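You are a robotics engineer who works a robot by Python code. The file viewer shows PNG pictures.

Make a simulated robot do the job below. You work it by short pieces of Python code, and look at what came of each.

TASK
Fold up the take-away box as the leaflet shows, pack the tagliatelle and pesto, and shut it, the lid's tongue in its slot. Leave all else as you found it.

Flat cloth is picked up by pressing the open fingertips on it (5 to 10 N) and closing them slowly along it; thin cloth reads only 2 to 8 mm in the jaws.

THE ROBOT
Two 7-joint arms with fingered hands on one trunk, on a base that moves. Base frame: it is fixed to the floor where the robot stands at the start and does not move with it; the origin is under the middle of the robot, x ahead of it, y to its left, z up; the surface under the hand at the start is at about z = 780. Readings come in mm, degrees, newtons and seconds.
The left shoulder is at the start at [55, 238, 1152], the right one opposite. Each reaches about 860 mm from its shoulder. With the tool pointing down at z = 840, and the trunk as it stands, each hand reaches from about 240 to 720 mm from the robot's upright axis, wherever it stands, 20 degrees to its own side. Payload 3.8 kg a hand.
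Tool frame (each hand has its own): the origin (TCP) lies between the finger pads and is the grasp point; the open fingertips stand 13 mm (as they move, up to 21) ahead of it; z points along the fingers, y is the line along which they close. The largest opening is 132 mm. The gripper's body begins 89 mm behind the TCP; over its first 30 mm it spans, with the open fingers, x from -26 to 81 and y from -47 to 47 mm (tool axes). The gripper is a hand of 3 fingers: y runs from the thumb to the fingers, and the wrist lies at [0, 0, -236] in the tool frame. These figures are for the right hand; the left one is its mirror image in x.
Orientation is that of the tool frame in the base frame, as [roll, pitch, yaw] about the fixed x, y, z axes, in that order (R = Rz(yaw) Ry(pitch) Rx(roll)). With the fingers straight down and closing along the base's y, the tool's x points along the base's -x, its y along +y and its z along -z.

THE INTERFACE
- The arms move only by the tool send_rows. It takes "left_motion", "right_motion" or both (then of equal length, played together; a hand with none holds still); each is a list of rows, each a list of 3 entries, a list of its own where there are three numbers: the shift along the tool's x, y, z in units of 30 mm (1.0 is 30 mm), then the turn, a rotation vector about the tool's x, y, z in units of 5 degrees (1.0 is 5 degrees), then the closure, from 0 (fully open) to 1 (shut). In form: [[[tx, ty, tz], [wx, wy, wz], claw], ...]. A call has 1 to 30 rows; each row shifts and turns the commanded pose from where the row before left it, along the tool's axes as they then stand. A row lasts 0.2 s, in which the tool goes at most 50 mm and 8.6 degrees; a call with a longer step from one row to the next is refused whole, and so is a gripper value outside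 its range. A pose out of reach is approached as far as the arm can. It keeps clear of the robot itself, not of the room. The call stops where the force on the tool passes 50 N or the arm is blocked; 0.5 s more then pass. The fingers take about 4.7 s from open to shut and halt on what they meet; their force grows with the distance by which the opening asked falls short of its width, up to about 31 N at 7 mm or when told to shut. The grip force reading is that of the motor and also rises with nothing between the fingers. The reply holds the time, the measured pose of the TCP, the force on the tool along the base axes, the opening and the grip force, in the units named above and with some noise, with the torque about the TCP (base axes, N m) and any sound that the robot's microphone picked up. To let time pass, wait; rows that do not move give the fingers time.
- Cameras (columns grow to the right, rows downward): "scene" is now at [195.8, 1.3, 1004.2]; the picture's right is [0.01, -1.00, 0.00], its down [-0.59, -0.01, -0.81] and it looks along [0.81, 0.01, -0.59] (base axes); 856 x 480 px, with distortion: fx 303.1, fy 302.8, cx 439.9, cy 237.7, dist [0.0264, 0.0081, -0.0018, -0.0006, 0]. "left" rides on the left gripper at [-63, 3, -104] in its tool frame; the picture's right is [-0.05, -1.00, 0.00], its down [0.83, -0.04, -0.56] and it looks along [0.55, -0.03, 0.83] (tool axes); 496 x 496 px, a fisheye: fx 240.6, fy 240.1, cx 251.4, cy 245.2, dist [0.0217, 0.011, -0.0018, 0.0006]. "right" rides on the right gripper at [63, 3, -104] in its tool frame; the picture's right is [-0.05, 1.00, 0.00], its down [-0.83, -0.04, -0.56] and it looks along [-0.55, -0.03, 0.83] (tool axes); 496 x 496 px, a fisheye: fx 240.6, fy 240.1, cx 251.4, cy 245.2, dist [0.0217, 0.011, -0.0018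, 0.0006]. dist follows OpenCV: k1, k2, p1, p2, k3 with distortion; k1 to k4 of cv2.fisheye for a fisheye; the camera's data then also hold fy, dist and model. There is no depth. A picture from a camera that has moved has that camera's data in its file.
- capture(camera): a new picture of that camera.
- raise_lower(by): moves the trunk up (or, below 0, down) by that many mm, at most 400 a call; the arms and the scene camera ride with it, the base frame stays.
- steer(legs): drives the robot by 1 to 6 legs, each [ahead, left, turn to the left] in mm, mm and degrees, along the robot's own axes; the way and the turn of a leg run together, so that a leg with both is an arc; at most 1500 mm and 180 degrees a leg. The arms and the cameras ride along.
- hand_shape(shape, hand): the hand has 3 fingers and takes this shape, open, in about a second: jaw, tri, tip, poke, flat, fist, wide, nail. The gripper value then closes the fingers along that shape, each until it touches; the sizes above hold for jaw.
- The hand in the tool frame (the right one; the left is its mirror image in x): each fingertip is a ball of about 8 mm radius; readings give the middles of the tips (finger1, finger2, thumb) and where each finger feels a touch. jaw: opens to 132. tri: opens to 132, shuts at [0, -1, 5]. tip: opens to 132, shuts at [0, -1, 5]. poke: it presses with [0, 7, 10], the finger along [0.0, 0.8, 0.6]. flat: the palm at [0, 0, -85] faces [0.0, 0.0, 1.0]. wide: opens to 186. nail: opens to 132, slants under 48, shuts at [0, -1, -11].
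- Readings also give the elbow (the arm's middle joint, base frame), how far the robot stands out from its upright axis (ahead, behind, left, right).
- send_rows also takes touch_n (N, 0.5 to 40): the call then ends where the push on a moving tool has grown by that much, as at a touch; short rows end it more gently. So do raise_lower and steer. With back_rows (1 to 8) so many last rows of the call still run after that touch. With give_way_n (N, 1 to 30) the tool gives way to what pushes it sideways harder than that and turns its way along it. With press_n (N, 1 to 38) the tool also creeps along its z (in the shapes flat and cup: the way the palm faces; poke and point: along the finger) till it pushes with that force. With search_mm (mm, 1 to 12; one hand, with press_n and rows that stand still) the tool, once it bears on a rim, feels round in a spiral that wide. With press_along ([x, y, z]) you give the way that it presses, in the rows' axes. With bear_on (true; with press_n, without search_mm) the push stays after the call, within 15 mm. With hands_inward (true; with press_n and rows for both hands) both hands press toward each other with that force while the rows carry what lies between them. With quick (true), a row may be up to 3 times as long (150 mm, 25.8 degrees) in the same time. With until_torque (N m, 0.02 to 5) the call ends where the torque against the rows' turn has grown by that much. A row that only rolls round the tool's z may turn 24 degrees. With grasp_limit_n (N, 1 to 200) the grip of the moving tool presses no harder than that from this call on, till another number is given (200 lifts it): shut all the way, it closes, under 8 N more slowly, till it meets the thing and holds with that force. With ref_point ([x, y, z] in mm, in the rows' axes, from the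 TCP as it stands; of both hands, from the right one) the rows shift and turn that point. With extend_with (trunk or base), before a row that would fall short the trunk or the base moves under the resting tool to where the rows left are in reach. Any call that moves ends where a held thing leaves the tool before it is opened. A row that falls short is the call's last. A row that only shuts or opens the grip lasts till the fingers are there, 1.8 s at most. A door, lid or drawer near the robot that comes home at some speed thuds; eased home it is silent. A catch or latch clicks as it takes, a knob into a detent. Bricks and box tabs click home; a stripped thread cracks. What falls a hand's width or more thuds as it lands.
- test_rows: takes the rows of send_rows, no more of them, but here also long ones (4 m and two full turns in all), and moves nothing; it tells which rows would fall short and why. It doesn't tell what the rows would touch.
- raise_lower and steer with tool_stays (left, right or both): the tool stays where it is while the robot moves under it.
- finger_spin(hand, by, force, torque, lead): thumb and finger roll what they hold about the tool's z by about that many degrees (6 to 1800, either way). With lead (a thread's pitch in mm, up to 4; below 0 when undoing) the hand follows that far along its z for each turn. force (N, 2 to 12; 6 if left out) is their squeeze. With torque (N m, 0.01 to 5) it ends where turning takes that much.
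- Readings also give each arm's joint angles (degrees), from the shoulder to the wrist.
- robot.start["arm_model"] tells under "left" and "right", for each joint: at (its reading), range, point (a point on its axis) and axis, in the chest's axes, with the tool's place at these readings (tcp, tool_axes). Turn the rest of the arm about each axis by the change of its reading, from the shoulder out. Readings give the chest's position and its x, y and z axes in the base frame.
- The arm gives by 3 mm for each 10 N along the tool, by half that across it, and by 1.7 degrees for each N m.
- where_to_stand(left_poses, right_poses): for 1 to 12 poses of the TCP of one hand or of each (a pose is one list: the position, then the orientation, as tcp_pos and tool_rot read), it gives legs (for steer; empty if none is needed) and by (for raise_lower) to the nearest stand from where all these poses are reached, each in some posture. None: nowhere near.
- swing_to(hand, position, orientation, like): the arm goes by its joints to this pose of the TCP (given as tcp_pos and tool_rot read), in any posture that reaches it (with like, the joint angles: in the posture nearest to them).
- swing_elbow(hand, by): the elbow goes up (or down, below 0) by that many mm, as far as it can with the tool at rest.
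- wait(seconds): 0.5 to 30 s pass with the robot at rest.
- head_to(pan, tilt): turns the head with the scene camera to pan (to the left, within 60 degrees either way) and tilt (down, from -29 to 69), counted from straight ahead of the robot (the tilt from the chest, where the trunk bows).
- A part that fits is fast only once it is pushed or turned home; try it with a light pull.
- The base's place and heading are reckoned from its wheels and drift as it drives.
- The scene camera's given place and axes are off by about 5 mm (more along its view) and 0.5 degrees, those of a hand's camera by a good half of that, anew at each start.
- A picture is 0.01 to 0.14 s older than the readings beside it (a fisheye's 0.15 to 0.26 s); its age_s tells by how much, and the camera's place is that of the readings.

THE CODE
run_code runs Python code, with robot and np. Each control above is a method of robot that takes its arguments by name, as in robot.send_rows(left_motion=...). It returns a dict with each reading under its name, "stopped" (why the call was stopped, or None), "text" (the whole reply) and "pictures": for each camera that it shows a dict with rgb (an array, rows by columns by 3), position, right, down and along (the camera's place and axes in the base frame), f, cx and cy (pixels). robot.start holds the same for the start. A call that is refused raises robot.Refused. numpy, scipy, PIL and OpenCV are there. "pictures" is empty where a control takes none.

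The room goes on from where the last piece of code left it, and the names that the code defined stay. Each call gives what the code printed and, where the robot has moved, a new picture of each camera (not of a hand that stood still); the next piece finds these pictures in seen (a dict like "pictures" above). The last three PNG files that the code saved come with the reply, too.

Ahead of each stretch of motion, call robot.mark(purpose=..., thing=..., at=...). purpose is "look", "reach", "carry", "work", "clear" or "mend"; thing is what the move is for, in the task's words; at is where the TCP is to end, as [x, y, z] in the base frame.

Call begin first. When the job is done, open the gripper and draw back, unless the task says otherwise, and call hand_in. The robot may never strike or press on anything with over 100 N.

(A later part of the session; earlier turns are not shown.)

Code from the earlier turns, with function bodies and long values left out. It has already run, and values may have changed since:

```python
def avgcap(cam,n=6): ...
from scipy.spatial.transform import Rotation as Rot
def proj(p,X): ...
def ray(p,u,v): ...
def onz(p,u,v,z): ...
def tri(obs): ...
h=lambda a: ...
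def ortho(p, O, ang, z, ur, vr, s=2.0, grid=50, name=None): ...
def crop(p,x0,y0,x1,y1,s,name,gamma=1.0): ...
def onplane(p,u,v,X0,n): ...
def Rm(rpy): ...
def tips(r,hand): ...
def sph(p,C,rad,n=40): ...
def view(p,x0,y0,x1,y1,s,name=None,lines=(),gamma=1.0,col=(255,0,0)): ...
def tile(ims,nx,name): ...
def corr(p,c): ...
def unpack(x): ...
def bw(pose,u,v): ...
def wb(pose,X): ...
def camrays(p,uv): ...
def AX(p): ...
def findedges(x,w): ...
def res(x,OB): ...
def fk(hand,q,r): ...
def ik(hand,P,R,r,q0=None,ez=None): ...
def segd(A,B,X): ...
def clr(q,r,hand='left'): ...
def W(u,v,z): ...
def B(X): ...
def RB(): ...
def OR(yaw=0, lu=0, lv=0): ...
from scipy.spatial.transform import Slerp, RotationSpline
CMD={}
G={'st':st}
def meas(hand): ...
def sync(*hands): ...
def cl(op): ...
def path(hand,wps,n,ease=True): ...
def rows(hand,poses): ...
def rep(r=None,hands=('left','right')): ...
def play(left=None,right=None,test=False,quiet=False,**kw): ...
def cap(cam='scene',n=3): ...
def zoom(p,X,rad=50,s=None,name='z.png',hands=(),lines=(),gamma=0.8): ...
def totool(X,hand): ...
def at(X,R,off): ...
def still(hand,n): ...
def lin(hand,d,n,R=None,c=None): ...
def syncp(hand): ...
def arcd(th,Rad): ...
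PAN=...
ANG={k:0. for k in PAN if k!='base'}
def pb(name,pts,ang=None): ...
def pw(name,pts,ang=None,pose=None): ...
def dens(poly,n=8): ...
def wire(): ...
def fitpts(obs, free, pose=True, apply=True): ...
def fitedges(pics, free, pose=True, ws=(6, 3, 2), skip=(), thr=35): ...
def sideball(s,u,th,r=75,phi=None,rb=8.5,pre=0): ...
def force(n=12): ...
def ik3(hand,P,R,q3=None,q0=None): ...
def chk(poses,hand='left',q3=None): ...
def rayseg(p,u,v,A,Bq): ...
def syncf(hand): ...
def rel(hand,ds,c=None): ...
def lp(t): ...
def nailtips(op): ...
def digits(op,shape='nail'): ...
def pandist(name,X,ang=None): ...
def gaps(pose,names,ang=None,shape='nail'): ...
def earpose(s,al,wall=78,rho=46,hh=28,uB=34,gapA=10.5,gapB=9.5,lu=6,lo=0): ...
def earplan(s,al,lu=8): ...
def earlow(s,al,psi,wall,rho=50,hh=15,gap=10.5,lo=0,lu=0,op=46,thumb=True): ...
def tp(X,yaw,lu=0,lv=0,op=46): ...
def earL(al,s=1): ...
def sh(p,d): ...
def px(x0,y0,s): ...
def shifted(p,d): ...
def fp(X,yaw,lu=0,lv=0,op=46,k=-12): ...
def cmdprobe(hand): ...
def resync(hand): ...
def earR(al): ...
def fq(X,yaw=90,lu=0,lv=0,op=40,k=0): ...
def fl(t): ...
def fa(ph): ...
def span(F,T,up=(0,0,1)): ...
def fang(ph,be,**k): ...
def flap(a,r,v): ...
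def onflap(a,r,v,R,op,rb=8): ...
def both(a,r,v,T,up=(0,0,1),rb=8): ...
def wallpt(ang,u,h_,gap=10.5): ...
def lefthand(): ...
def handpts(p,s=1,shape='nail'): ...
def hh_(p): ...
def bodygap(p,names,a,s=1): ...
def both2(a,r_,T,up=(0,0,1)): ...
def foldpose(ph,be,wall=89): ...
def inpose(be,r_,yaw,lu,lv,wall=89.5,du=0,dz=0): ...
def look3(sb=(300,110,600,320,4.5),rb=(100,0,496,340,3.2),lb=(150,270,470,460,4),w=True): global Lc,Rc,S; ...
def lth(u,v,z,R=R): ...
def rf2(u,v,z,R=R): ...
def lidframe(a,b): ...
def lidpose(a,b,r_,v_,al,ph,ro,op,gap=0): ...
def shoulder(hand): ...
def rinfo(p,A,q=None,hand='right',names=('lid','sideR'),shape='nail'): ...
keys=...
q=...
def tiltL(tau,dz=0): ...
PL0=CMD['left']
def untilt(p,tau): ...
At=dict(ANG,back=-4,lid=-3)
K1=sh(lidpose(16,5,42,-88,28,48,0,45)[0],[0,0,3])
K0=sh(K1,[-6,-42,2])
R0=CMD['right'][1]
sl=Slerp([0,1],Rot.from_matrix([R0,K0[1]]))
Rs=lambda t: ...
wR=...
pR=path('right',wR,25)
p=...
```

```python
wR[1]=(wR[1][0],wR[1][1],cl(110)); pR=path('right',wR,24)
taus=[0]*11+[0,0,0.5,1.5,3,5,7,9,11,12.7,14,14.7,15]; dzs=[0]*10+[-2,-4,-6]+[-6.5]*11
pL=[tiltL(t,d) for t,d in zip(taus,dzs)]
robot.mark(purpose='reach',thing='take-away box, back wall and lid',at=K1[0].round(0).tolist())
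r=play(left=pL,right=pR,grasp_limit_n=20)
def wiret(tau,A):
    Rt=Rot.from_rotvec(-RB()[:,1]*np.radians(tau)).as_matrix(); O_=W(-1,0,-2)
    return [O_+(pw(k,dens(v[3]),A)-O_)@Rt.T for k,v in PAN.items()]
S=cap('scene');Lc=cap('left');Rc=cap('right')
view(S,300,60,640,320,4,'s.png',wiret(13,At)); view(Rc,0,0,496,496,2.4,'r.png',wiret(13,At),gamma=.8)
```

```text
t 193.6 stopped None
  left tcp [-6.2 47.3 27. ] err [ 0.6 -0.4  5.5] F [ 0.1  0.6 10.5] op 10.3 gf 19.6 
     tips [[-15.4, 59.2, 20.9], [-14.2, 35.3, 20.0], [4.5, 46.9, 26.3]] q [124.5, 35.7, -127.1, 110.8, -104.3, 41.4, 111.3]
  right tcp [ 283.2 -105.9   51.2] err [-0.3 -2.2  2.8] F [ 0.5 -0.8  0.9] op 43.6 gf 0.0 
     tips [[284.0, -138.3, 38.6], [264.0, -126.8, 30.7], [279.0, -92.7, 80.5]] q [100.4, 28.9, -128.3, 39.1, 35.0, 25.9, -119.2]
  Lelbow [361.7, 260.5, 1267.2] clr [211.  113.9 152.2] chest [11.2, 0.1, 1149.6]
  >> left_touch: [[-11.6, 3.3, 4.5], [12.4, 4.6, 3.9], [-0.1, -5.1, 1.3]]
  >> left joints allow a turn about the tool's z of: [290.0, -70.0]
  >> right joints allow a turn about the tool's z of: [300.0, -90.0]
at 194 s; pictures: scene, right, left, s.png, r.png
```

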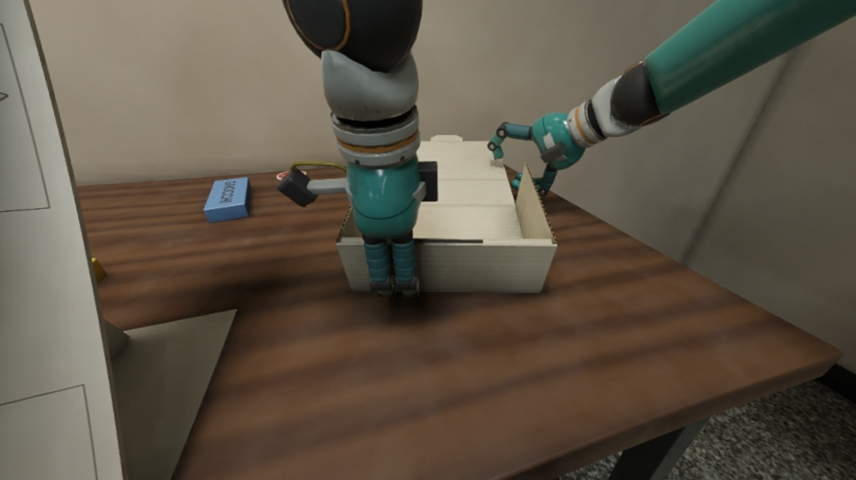

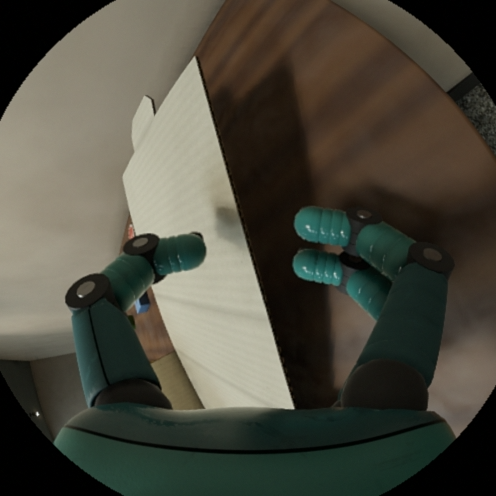

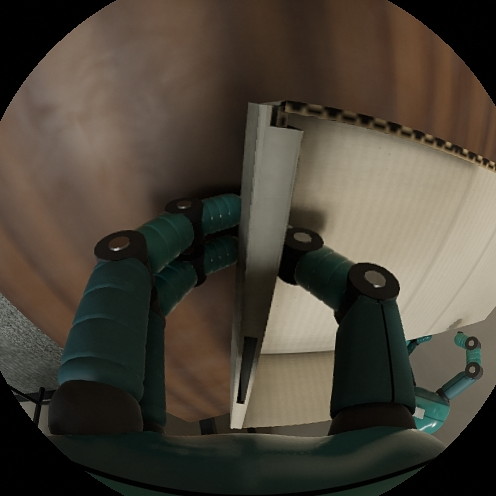

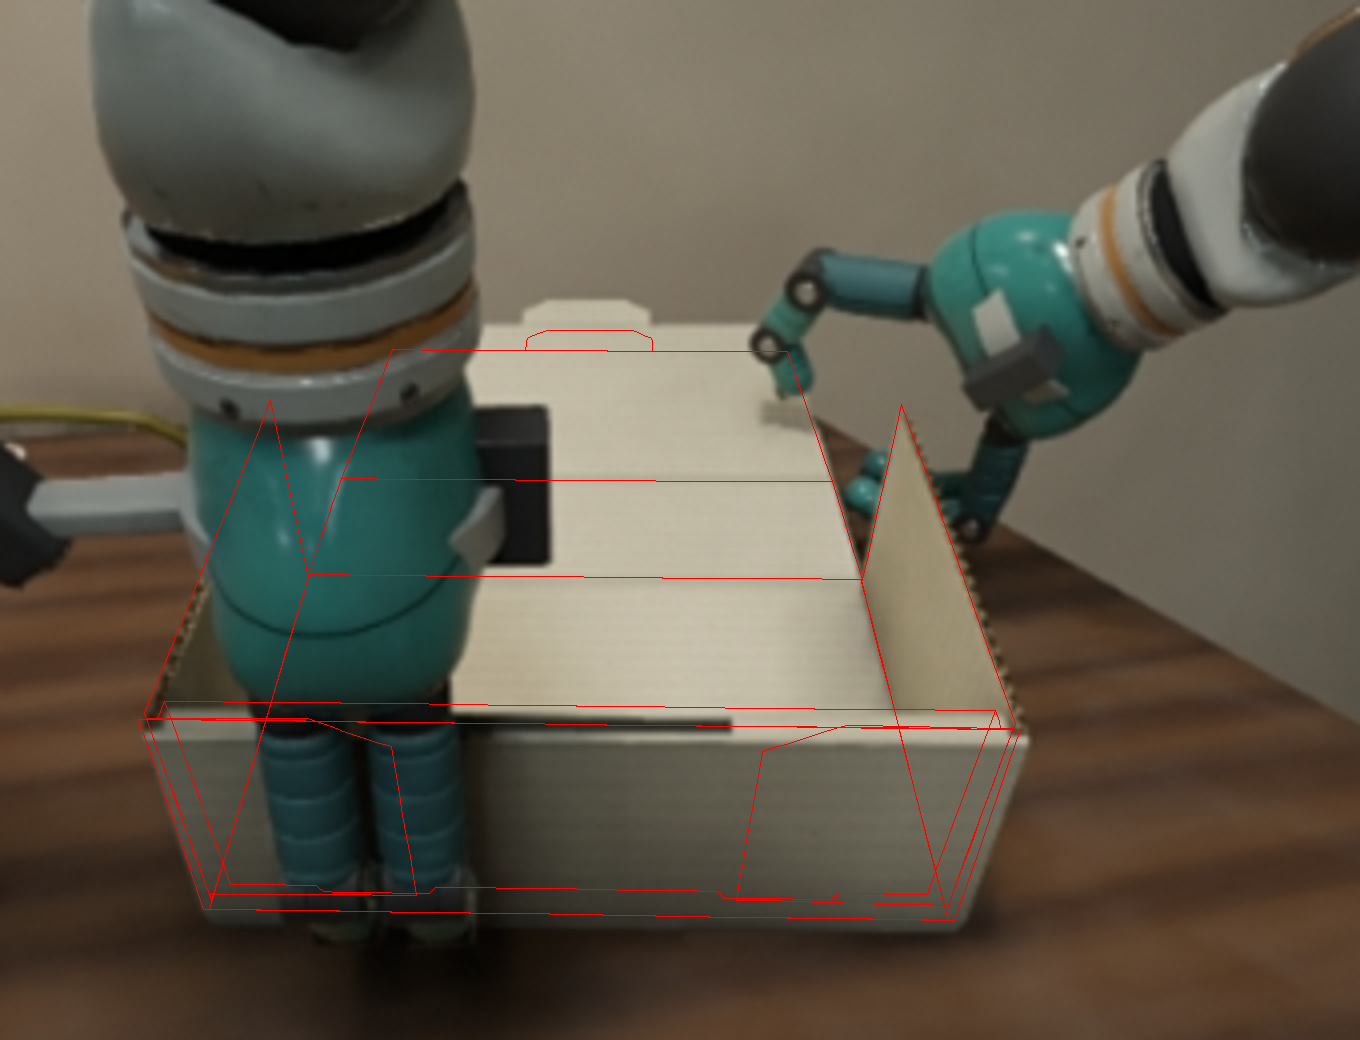

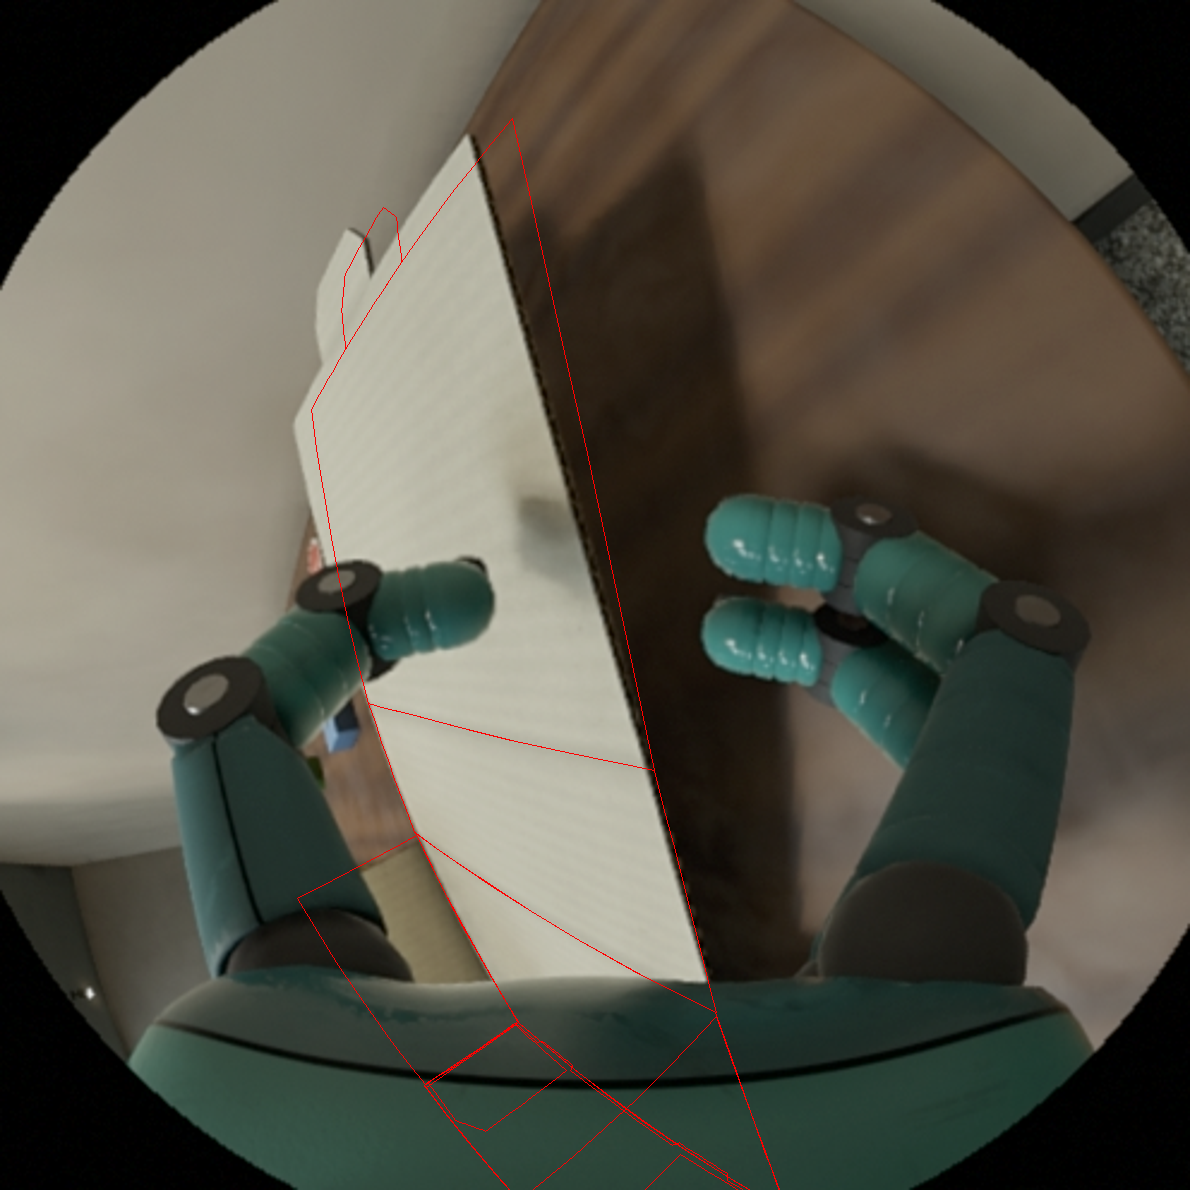

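```python
keys=[(30,7,48,-86,20,40,-5,45),(50,8,55,-85,8,30,-6,45),(70,8,58,-84,-2,20,-4,45),(90,8,62,-82,-8,10,0,45),(86,11,132,-80,-8,0,0,45),(89,46,132,-80,0,0,0,3),(89,61,132,-80,0,0,0,3),(89,70,125,-80,0,-55,0,80),(90,90,125,-80,0,-65,0,80)]
KS=[K1]+[lidpose(*k)[0] for k in keys]
play(right=KS,test=True)
q=None
for p in [K0]+KS:
    q,er=ik('right',p[0],p[1],G['st'],q); print(q.round(0),round(er,1))
print(G['st']['right_elbow'])
for q3 in (-140,-128,-110,-95,-80,-65,-50,-35,-20):
    q,er=ik3('right',K0[0],K0[1],q3); print(q.round(0),round(er,1),fk('right',q,G['st'])[2][3].round(0))
```

```text
right hand would fall short: row 5, 6, 7, 8, 9, 10 (row 5: joint 7 at its end (1 is at the shoulder); short by 18.0 mm and 7.0 degrees; another posture of the arm reaches the last pose; with extend_with the robot looks for a place from which the rows are in reach)
right fingertips at the last pose, as now bent (base frame): [[500.0, -72.0, 880.0], [523.0, -70.0, 880.0], [514.0, -127.0, 855.0]]
[ 100.   28. -129.   36.   35.   28. -118.] 0.0
[  99.   21. -132.   29.   34.   28. -112.] 0.0
[  91.   33. -102.   44.   32.   25. -159.] 0.0
[  76.   36.  -66.   48.   -7.   36. -171.] 0.0
[  62.   28.  -25.   52.  -55.   56. -171.] 0.0
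[  53.   15.    6.   68.  -90.   79. -171.] 18.9
[  66.   16.   11.   56.  -90.   93. -171.] 2.5
[  45.   18.    3.  100.  -90.   80. -171.] 121.3
[  80.   53.  -89.   73. -163.  -60.  -96.] 0.0
[ 121.   37. -146.   67. -163.  -66.  -95.] 17.0
[ 127.   42. -146.   93. -163.  -26. -111.] 39.7
[375.1, -262.9, 1120.0]
[ 102.   25. -140.   36.   50.   30. -124.] 0.0 [ 377. -248. 1119.]
[  99.   28. -128.   36.   33.   28. -117.] 0.0 [ 375. -260. 1112.]
[  95.   30. -110.   36.    5.   26. -105.] 0.0 [ 371. -276. 1098.]
[ 91.  31. -95.  36. -18.  26. -94.] 0.0 [ 367. -285. 1083.]
[ 86.  31. -80.  36. -40.  29. -85.] 0.0 [ 362. -290. 1066.]
[ 82.  30. -65.  36. -59.  32. -79.] 0.0 [ 356. -289. 1049.]
[ 78.  27. -50.  36. -76.  37. -76.] 0.0 [ 350. -285. 1032.]
[ 75.  24. -35.  36. -91.  42. -75.] 0.0 [ 345. -276. 1017.]
[  73.   20.  -20.   36. -105.   47.  -76.] 0.0 [ 341. -263. 1005.]
at 194 s; pictures: scene
```

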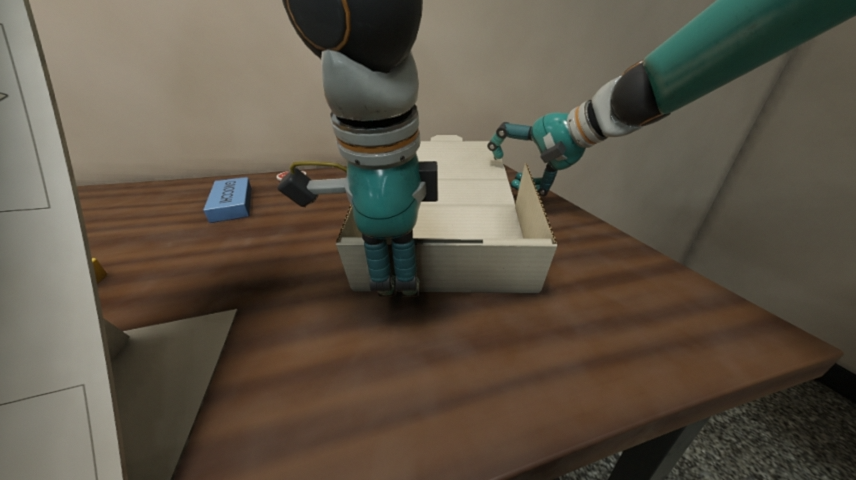

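```python
keys=[(30,5,48,-86,16,42,0,45),(50,6,55,-85,-4,33,0,45),(70,7,60,-83,-22,20,0,45),(89,7,66,-80,-36,8,0,45),(85,9,132,-58,-40,2,0,45)]
KS=[K1]+[lidpose(*k)[0] for k in keys]
KE=[lidpose(85,9,132,-58,-40,0,0,3)[0]]
def pushpose(a,b,r_,v_,R,op):
    O_,t,n,v,A=lidframe(a,b); X=O_+t*r_+v*v_+n*(9.1+12*abs(R[:,0]@n))
    return (at(X,R,nailtips(op)[1]),R,cl(op)),A
play(right=path('right',KS,24)+KE+[pushpose(89,45,132,-70,OR(-90,0,-45),90)[0],pushpose(90,90,132,-70,OR(-90,0,-25),90)[0]],test=True)
q=None
for k in keys:
    p,A=lidpose(*k); q=rinfo(p,A,q)
```

```text
every row is in reach
right fingertips at the last pose, as now bent (base frame): [[481.0, -37.0, 897.0], [483.0, -59.0, 887.0], [421.0, -51.0, 892.0]]
[273. -59.  75.] wrist [ 143. -227.  177.] d 603 q [  96.   30. -114.   40.   34.   29. -147.] 0.0 tab 34 {'lid': ['0@0', '0@0', '28@0'], 'sideR': ['79@15', '57@15', '68@15']} [51, 22]
[235. -59. 109.] wrist [ 136. -257.  192.] d 592 q [  93.   38. -102.   47.   20.   37. -171.] 0.0 tab 77 {'lid': ['0@0', '0@0', '34@0'], 'sideR': ['87@15', '68@15', '68@13']} [50, 46]
[187. -64. 127.] wrist [ 128. -270.  226.] d 574 q [  85.   44.  -76.   57.  -23.   44. -171.] 0.0 tab 113 {'lid': ['0@0', '0@0', '40@0'], 'sideR': ['81@0', '60@0', '65@0']} [41, 76]
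[141. -68. 132.] wrist [  94. -257.  266.] d 531 q [  88.   52.  -77.   74.  -40.   41. -171.] 0.0 tab 127 {'lid': ['0@0', '0@0', '43@0'], 'sideR': ['78@0', '55@0', '56@3']} [20, 97]
[142. -49. 200.] wrist [ 123. -230.  351.] d 549 q [  99.   49.  -80.   67.  -40.   54. -163.] 0.0 tab 195 {'lid': ['0@0', '0@0', '44@0'], 'sideR': ['147@0', '124@0', '130@1']} [17, 158]
at 194 s; pictures: scene
```

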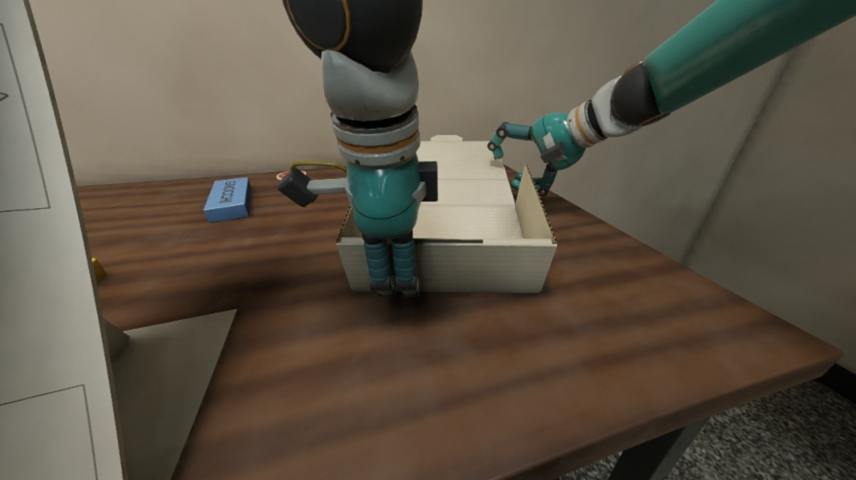

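```python
pR=path('right',[K1],5)+[K1]*6
pL=[tiltL(15,-6.5)]*4+[tiltL(t,d) for t,d in zip([14.5,13,10.5,8,5.5,3.5,2.5],[-6.5,-6.5,-6,-5,-4,-2.5,-1])]
r=play(left=pL,right=pR)
R=OR(90,6,0); thJ=np.array([0,-58.7,4.5])
fl=(at(W(84,44,11),R,thJ),R,cl(100))
pL=[(*CMD['left'],cl(18))]+path('left',[(W(2,47,28),OR(90,-1),cl(30)),fl],16,ease=False)
pL=[(p[0],p[1],cl(min(100,18+5.5*i))) for i,p in enumerate(pL)]
print([gaps(p,['front','inner'],shape='jaw') for p in pL[::4]])
robot.mark(purpose='work',thing='take-away box, hold the floor down',at=fl[0].round(0).tolist())
r=play(left=pL,quiet=True)
r=play(left=[fl]*5,press_n=14,bear_on=True)
ANG.update(back=18,lid=3)
look3(sb=(300,60,640,320,4),rb=(0,0,496,496,2.4),lb=(60,40,496,440,2.8))
```

```text
t 197.0 stopped None
  left tcp [ 0.3 48.  27.4] err [0.6 0.3 0.3] F [ 0.4 -0.6  1. ] op 9.4 gf 20.3 
     tips [[-10.9, 59.6, 22.4], [-10.8, 35.0, 22.0], [9.2, 48.2, 25.5]] q [119.7, 38.3, -121.2, 99.5, -78.0, 46.1, 81.8]
  right tcp [290.2 -64.8  50.1] err [ 0.7 -3.1  3.7] F [-0.7 -0.2 -0.5] op 47.8 gf 0.0 
     tips [[290.1, -97.1, 36.8], [270.9, -85.6, 29.6], [286.8, -51.7, 81.2]] q [100.1, 22.5, -129.6, 33.1, 33.5, 25.2, -113.8]
  Lelbow [368.5, 283.0, 1247.1] clr [191.1 112.3 168.2] chest [11.9, 0.2, 1149.0]
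  >> left_touch: [[-11.4, 6.8, 4.2], [11.3, 6.3, 3.9], [-0.4, -2.9, 2.8]]
  >> left joints allow a turn about the tool's z of: [250.0, -110.0]
  >> right joints allow a turn about the tool's z of: [290.0, -80.0]
[{'front': ['8@0', '9@0', '8@0'], 'inner': ['17@0', '18@0', '-1@0']}, {'front': ['18@0', '18@0', '20@0'], 'inner': ['27@0', '27@0', '11@0']}, {'front': ['25@0', '25@0', '35@0'], 'inner': ['34@0', '34@0', '26@0']}, {'front': ['24@11', '24@11', '49@14'], 'inner': ['30@12', '30@12', '42@13']}, {'front': ['12@10', '12@10', '60@15'], 'inner': ['18@11', '18@11', '52@15']}]
t 203.0 stopped None
  left tcp [29.2 44.1 17.9] err [ 3.1  0.1 -3.7] F [ 0.7  2.1 13. ] op 100.6 gf 0.0 
     tips [[-29.2, 55.8, 16.8], [-27.9, 32.0, 16.8], [88.7, 44.8, 9.2]] q [112.9, 35.8, -115.3, 83.9, -66.9, 55.3, 62.9]
  right tcp [289.5 -63.3  48.6] err [ 0.  -1.6  2.2] F [ 0.1 -1.  -2.3] op 46.8 gf 0.1 
     tips [[290.3, -95.0, 37.0], [270.8, -83.2, 26.4], [286.0, -50.2, 79.7]] q [99.9, 22.4, -129.5, 32.8, 33.5, 25.3, -113.8]
  Lelbow [375.4, 275.5, 1205.9] clr [159.  109.9 202.3] chest [11.2, 0.2, 1150.2]
  >> left_mean force: [-0.22, 1.09, 9.29]
  >> left_still pressing with: 14
  >> left_touch: [-, -, [1.0, -66.9, 12.3]]
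  >> right_mean force: [-0.13, -0.25, -1.95]
  >> right_touch: [[10.8, 25.9, -16.2], [-11.5, 26.1, -16.4], -]
  >> left joints allow a turn about the tool's z of: [230.0, -130.0]
at 203 s; pictures: scene, right, left, s.png, r.png, l.png
```

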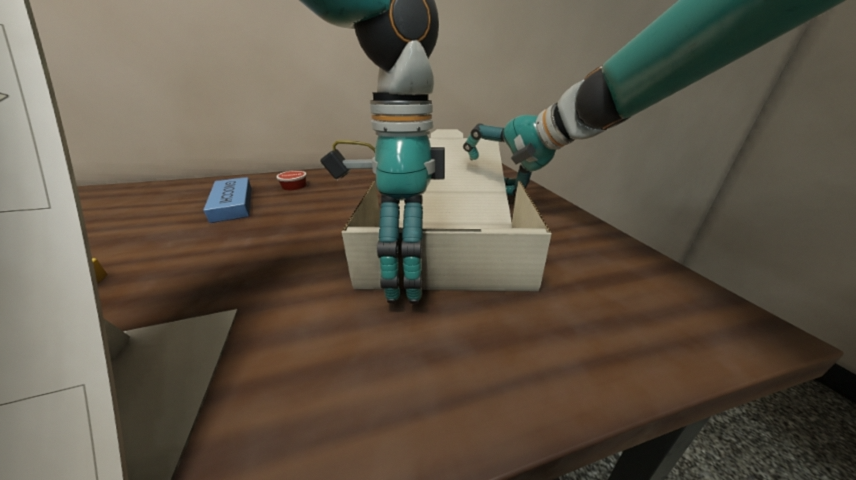

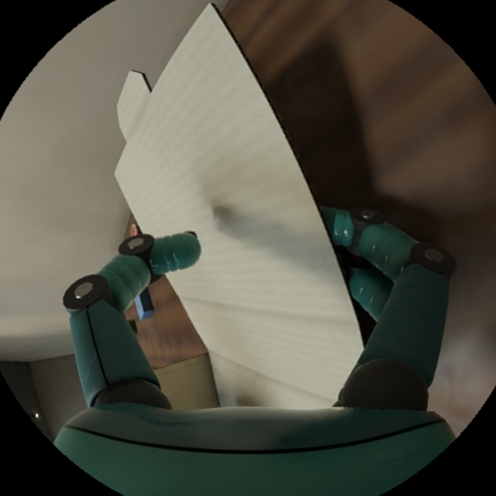

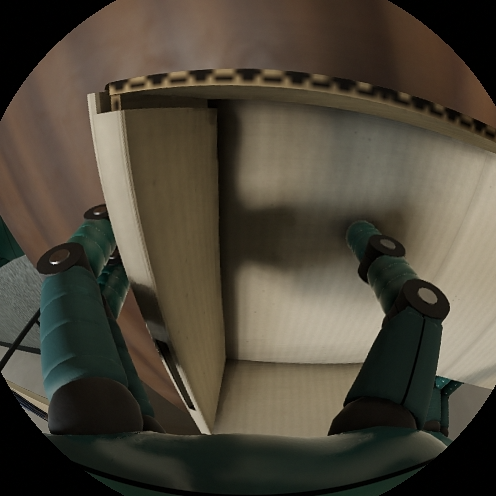

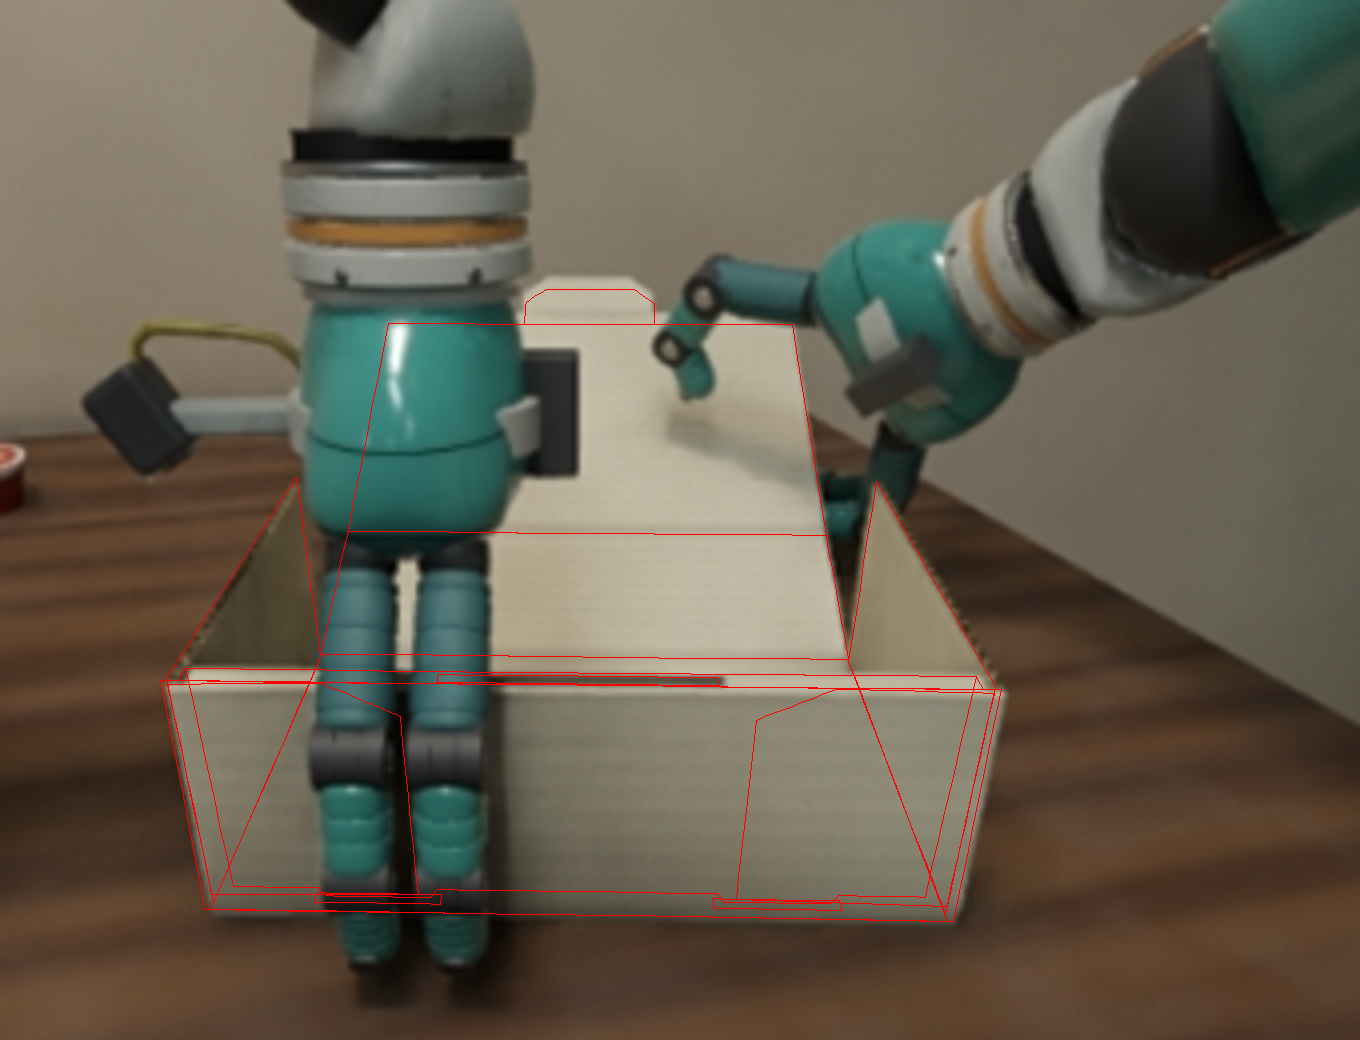

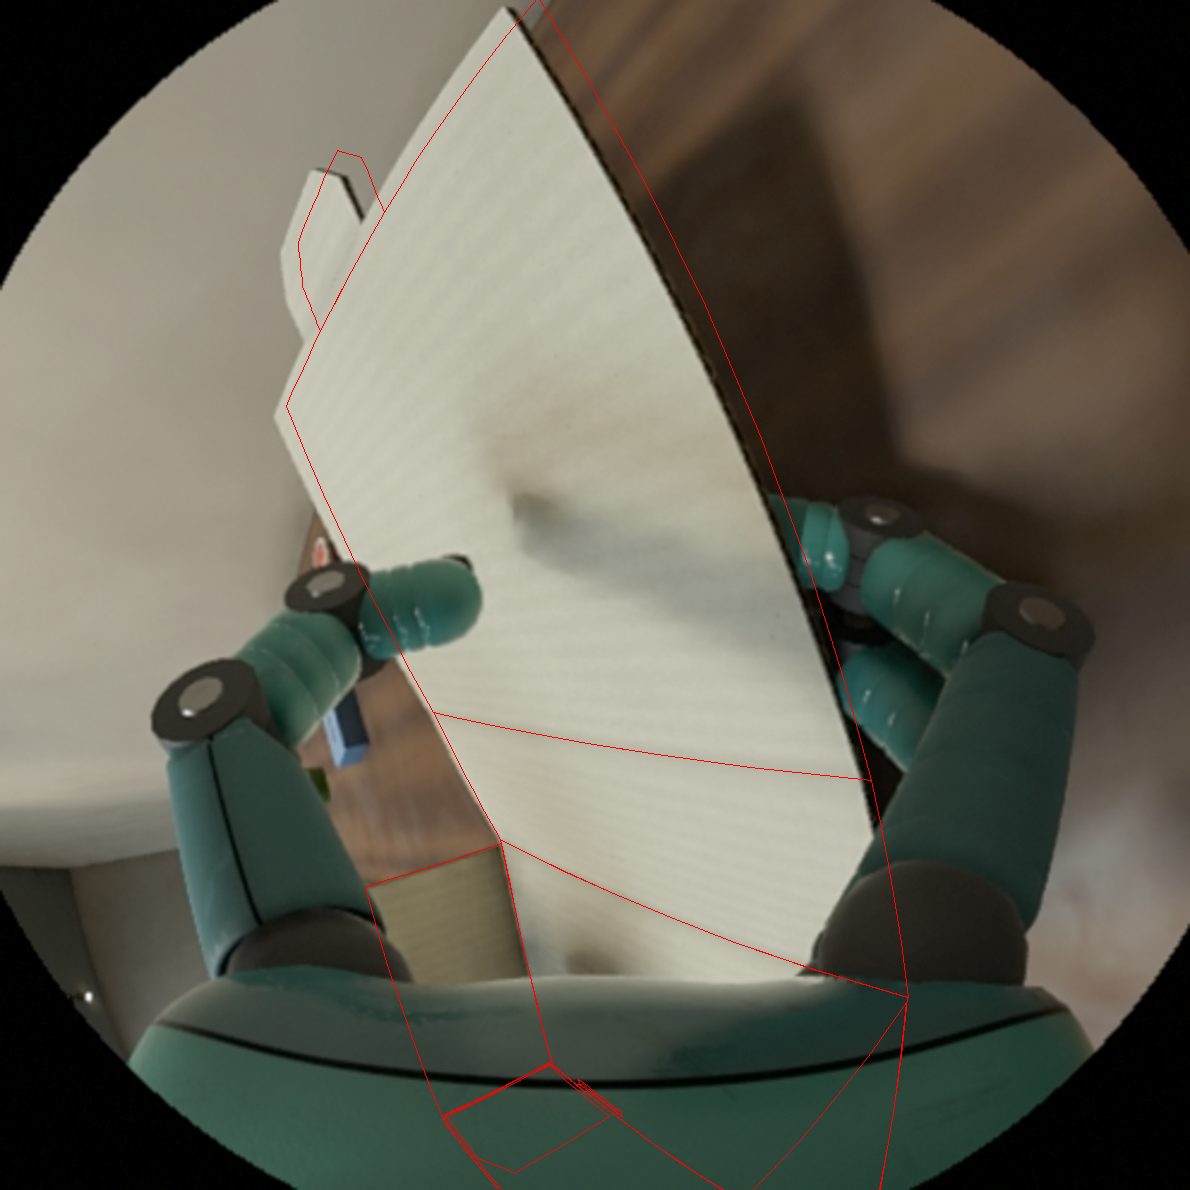

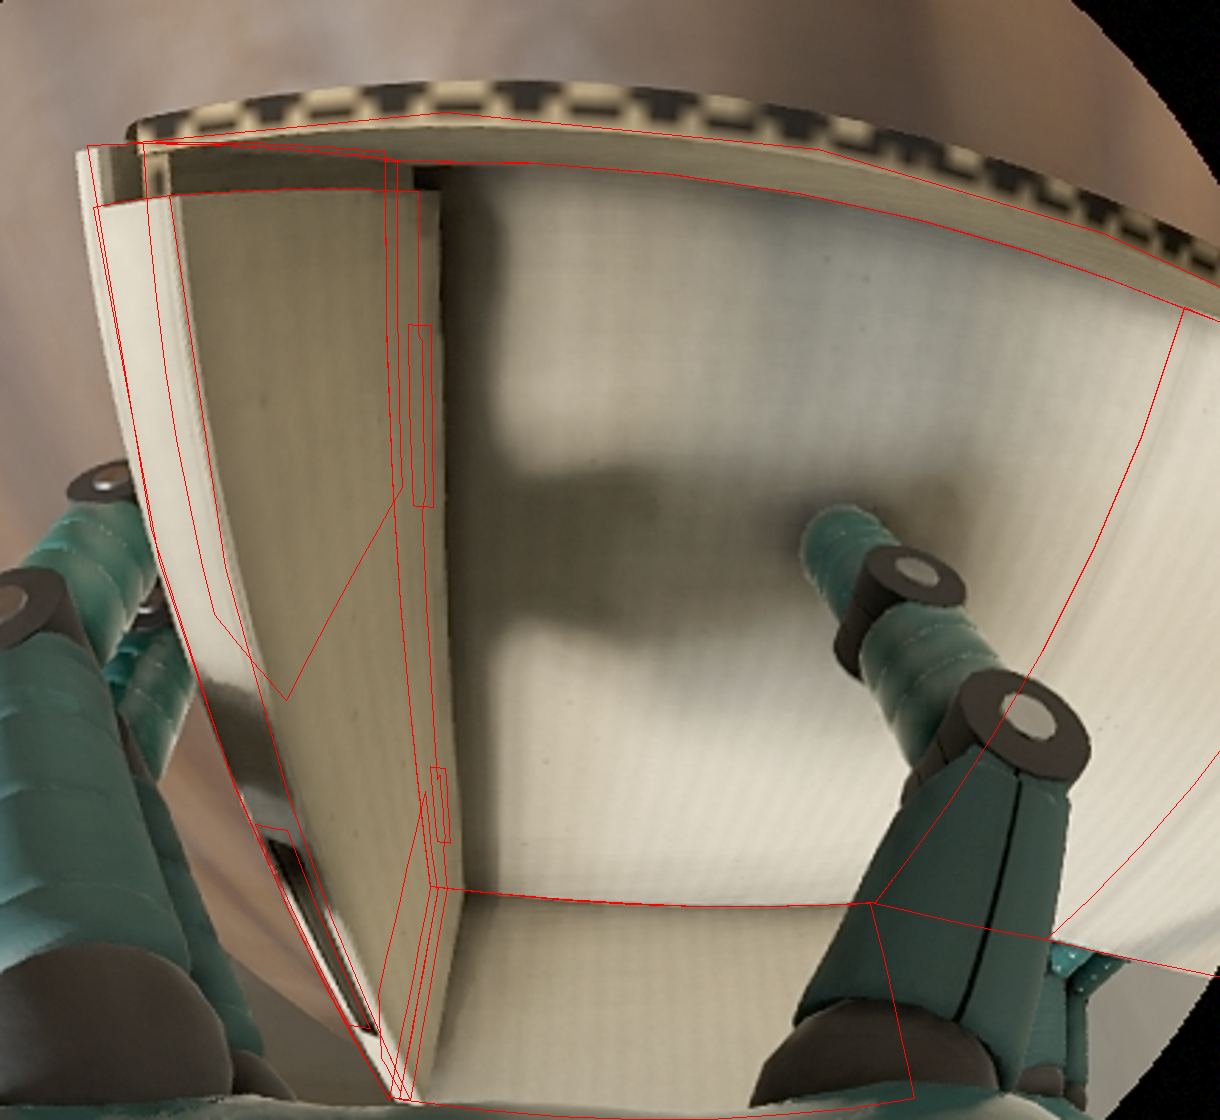

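```python
c0=CMD['right'][0].copy(); resync('right'); print(CMD['right'][0]-c0, np.degrees(Rot.from_matrix(CMD['right'][1].T@meas('right')[1]).as_rotvec()))
pR=path('right',[sh(k,[2,0,0]) for k in KS[1:5]],20)
play(right=pR,test=True)
robot.mark(purpose='work',thing='take-away box, back wall and lid up',at=pR[-1][0].round(0).tolist())
r=play(right=pR)
ANG.update(back=88,lid=7)
look3(sb=(280,0,680,320,3.4),rb=(0,0,496,496,2.4),lb=(160,40,496,440,3))
```

```text
[ 0.3 -2.5  3.7] [-0.2  0.9  0.2]
every row is in reach
right fingertips at the last pose, as now bent (base frame): [[639.0, -35.0, 936.0], [643.0, -48.0, 916.0], [580.0, -38.0, 915.0]]
t 207.5 stopped None
  left tcp [29.2 43.9 18. ] err [ 3.1 -0.1 -3.6] F [ 2.4  1.  13.4] op 99.9 gf 0.2 
     tips [[-29.2, 55.7, 16.5], [-27.9, 31.9, 16.6], [87.8, 43.5, 10.5]] q [113.0, 35.9, -115.4, 84.3, -67.3, 54.9, 63.2]
  right tcp [141.3 -65.5 131.5] err [-1.3  2.4 -1. ] F [ 1.4 -0.2  0.2] op 47.8 gf 0.0 
     tips [[168.3, -71.3, 153.6], [169.7, -84.7, 134.0], [107.8, -70.9, 133.0]] q [87.0, 51.8, -77.1, 74.7, -41.7, 39.0, -170.0]
  Lelbow [377.2, 273.1, 1209.9] clr [159.8 109.8 201.2] chest [11.0, 0.2, 1150.3]
  >> left_still pressing with: 14
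  >> left_touch: [-, -, [0.2, -66.0, 12.9]]
  >> right_touch: [[11.9, 24.1, -12.1], -, -]
  >> right joints allow a turn about the tool's z of: [360.0, -10.0]
at 208 s; pictures: scene, right, s.png, r.png, l.png
```

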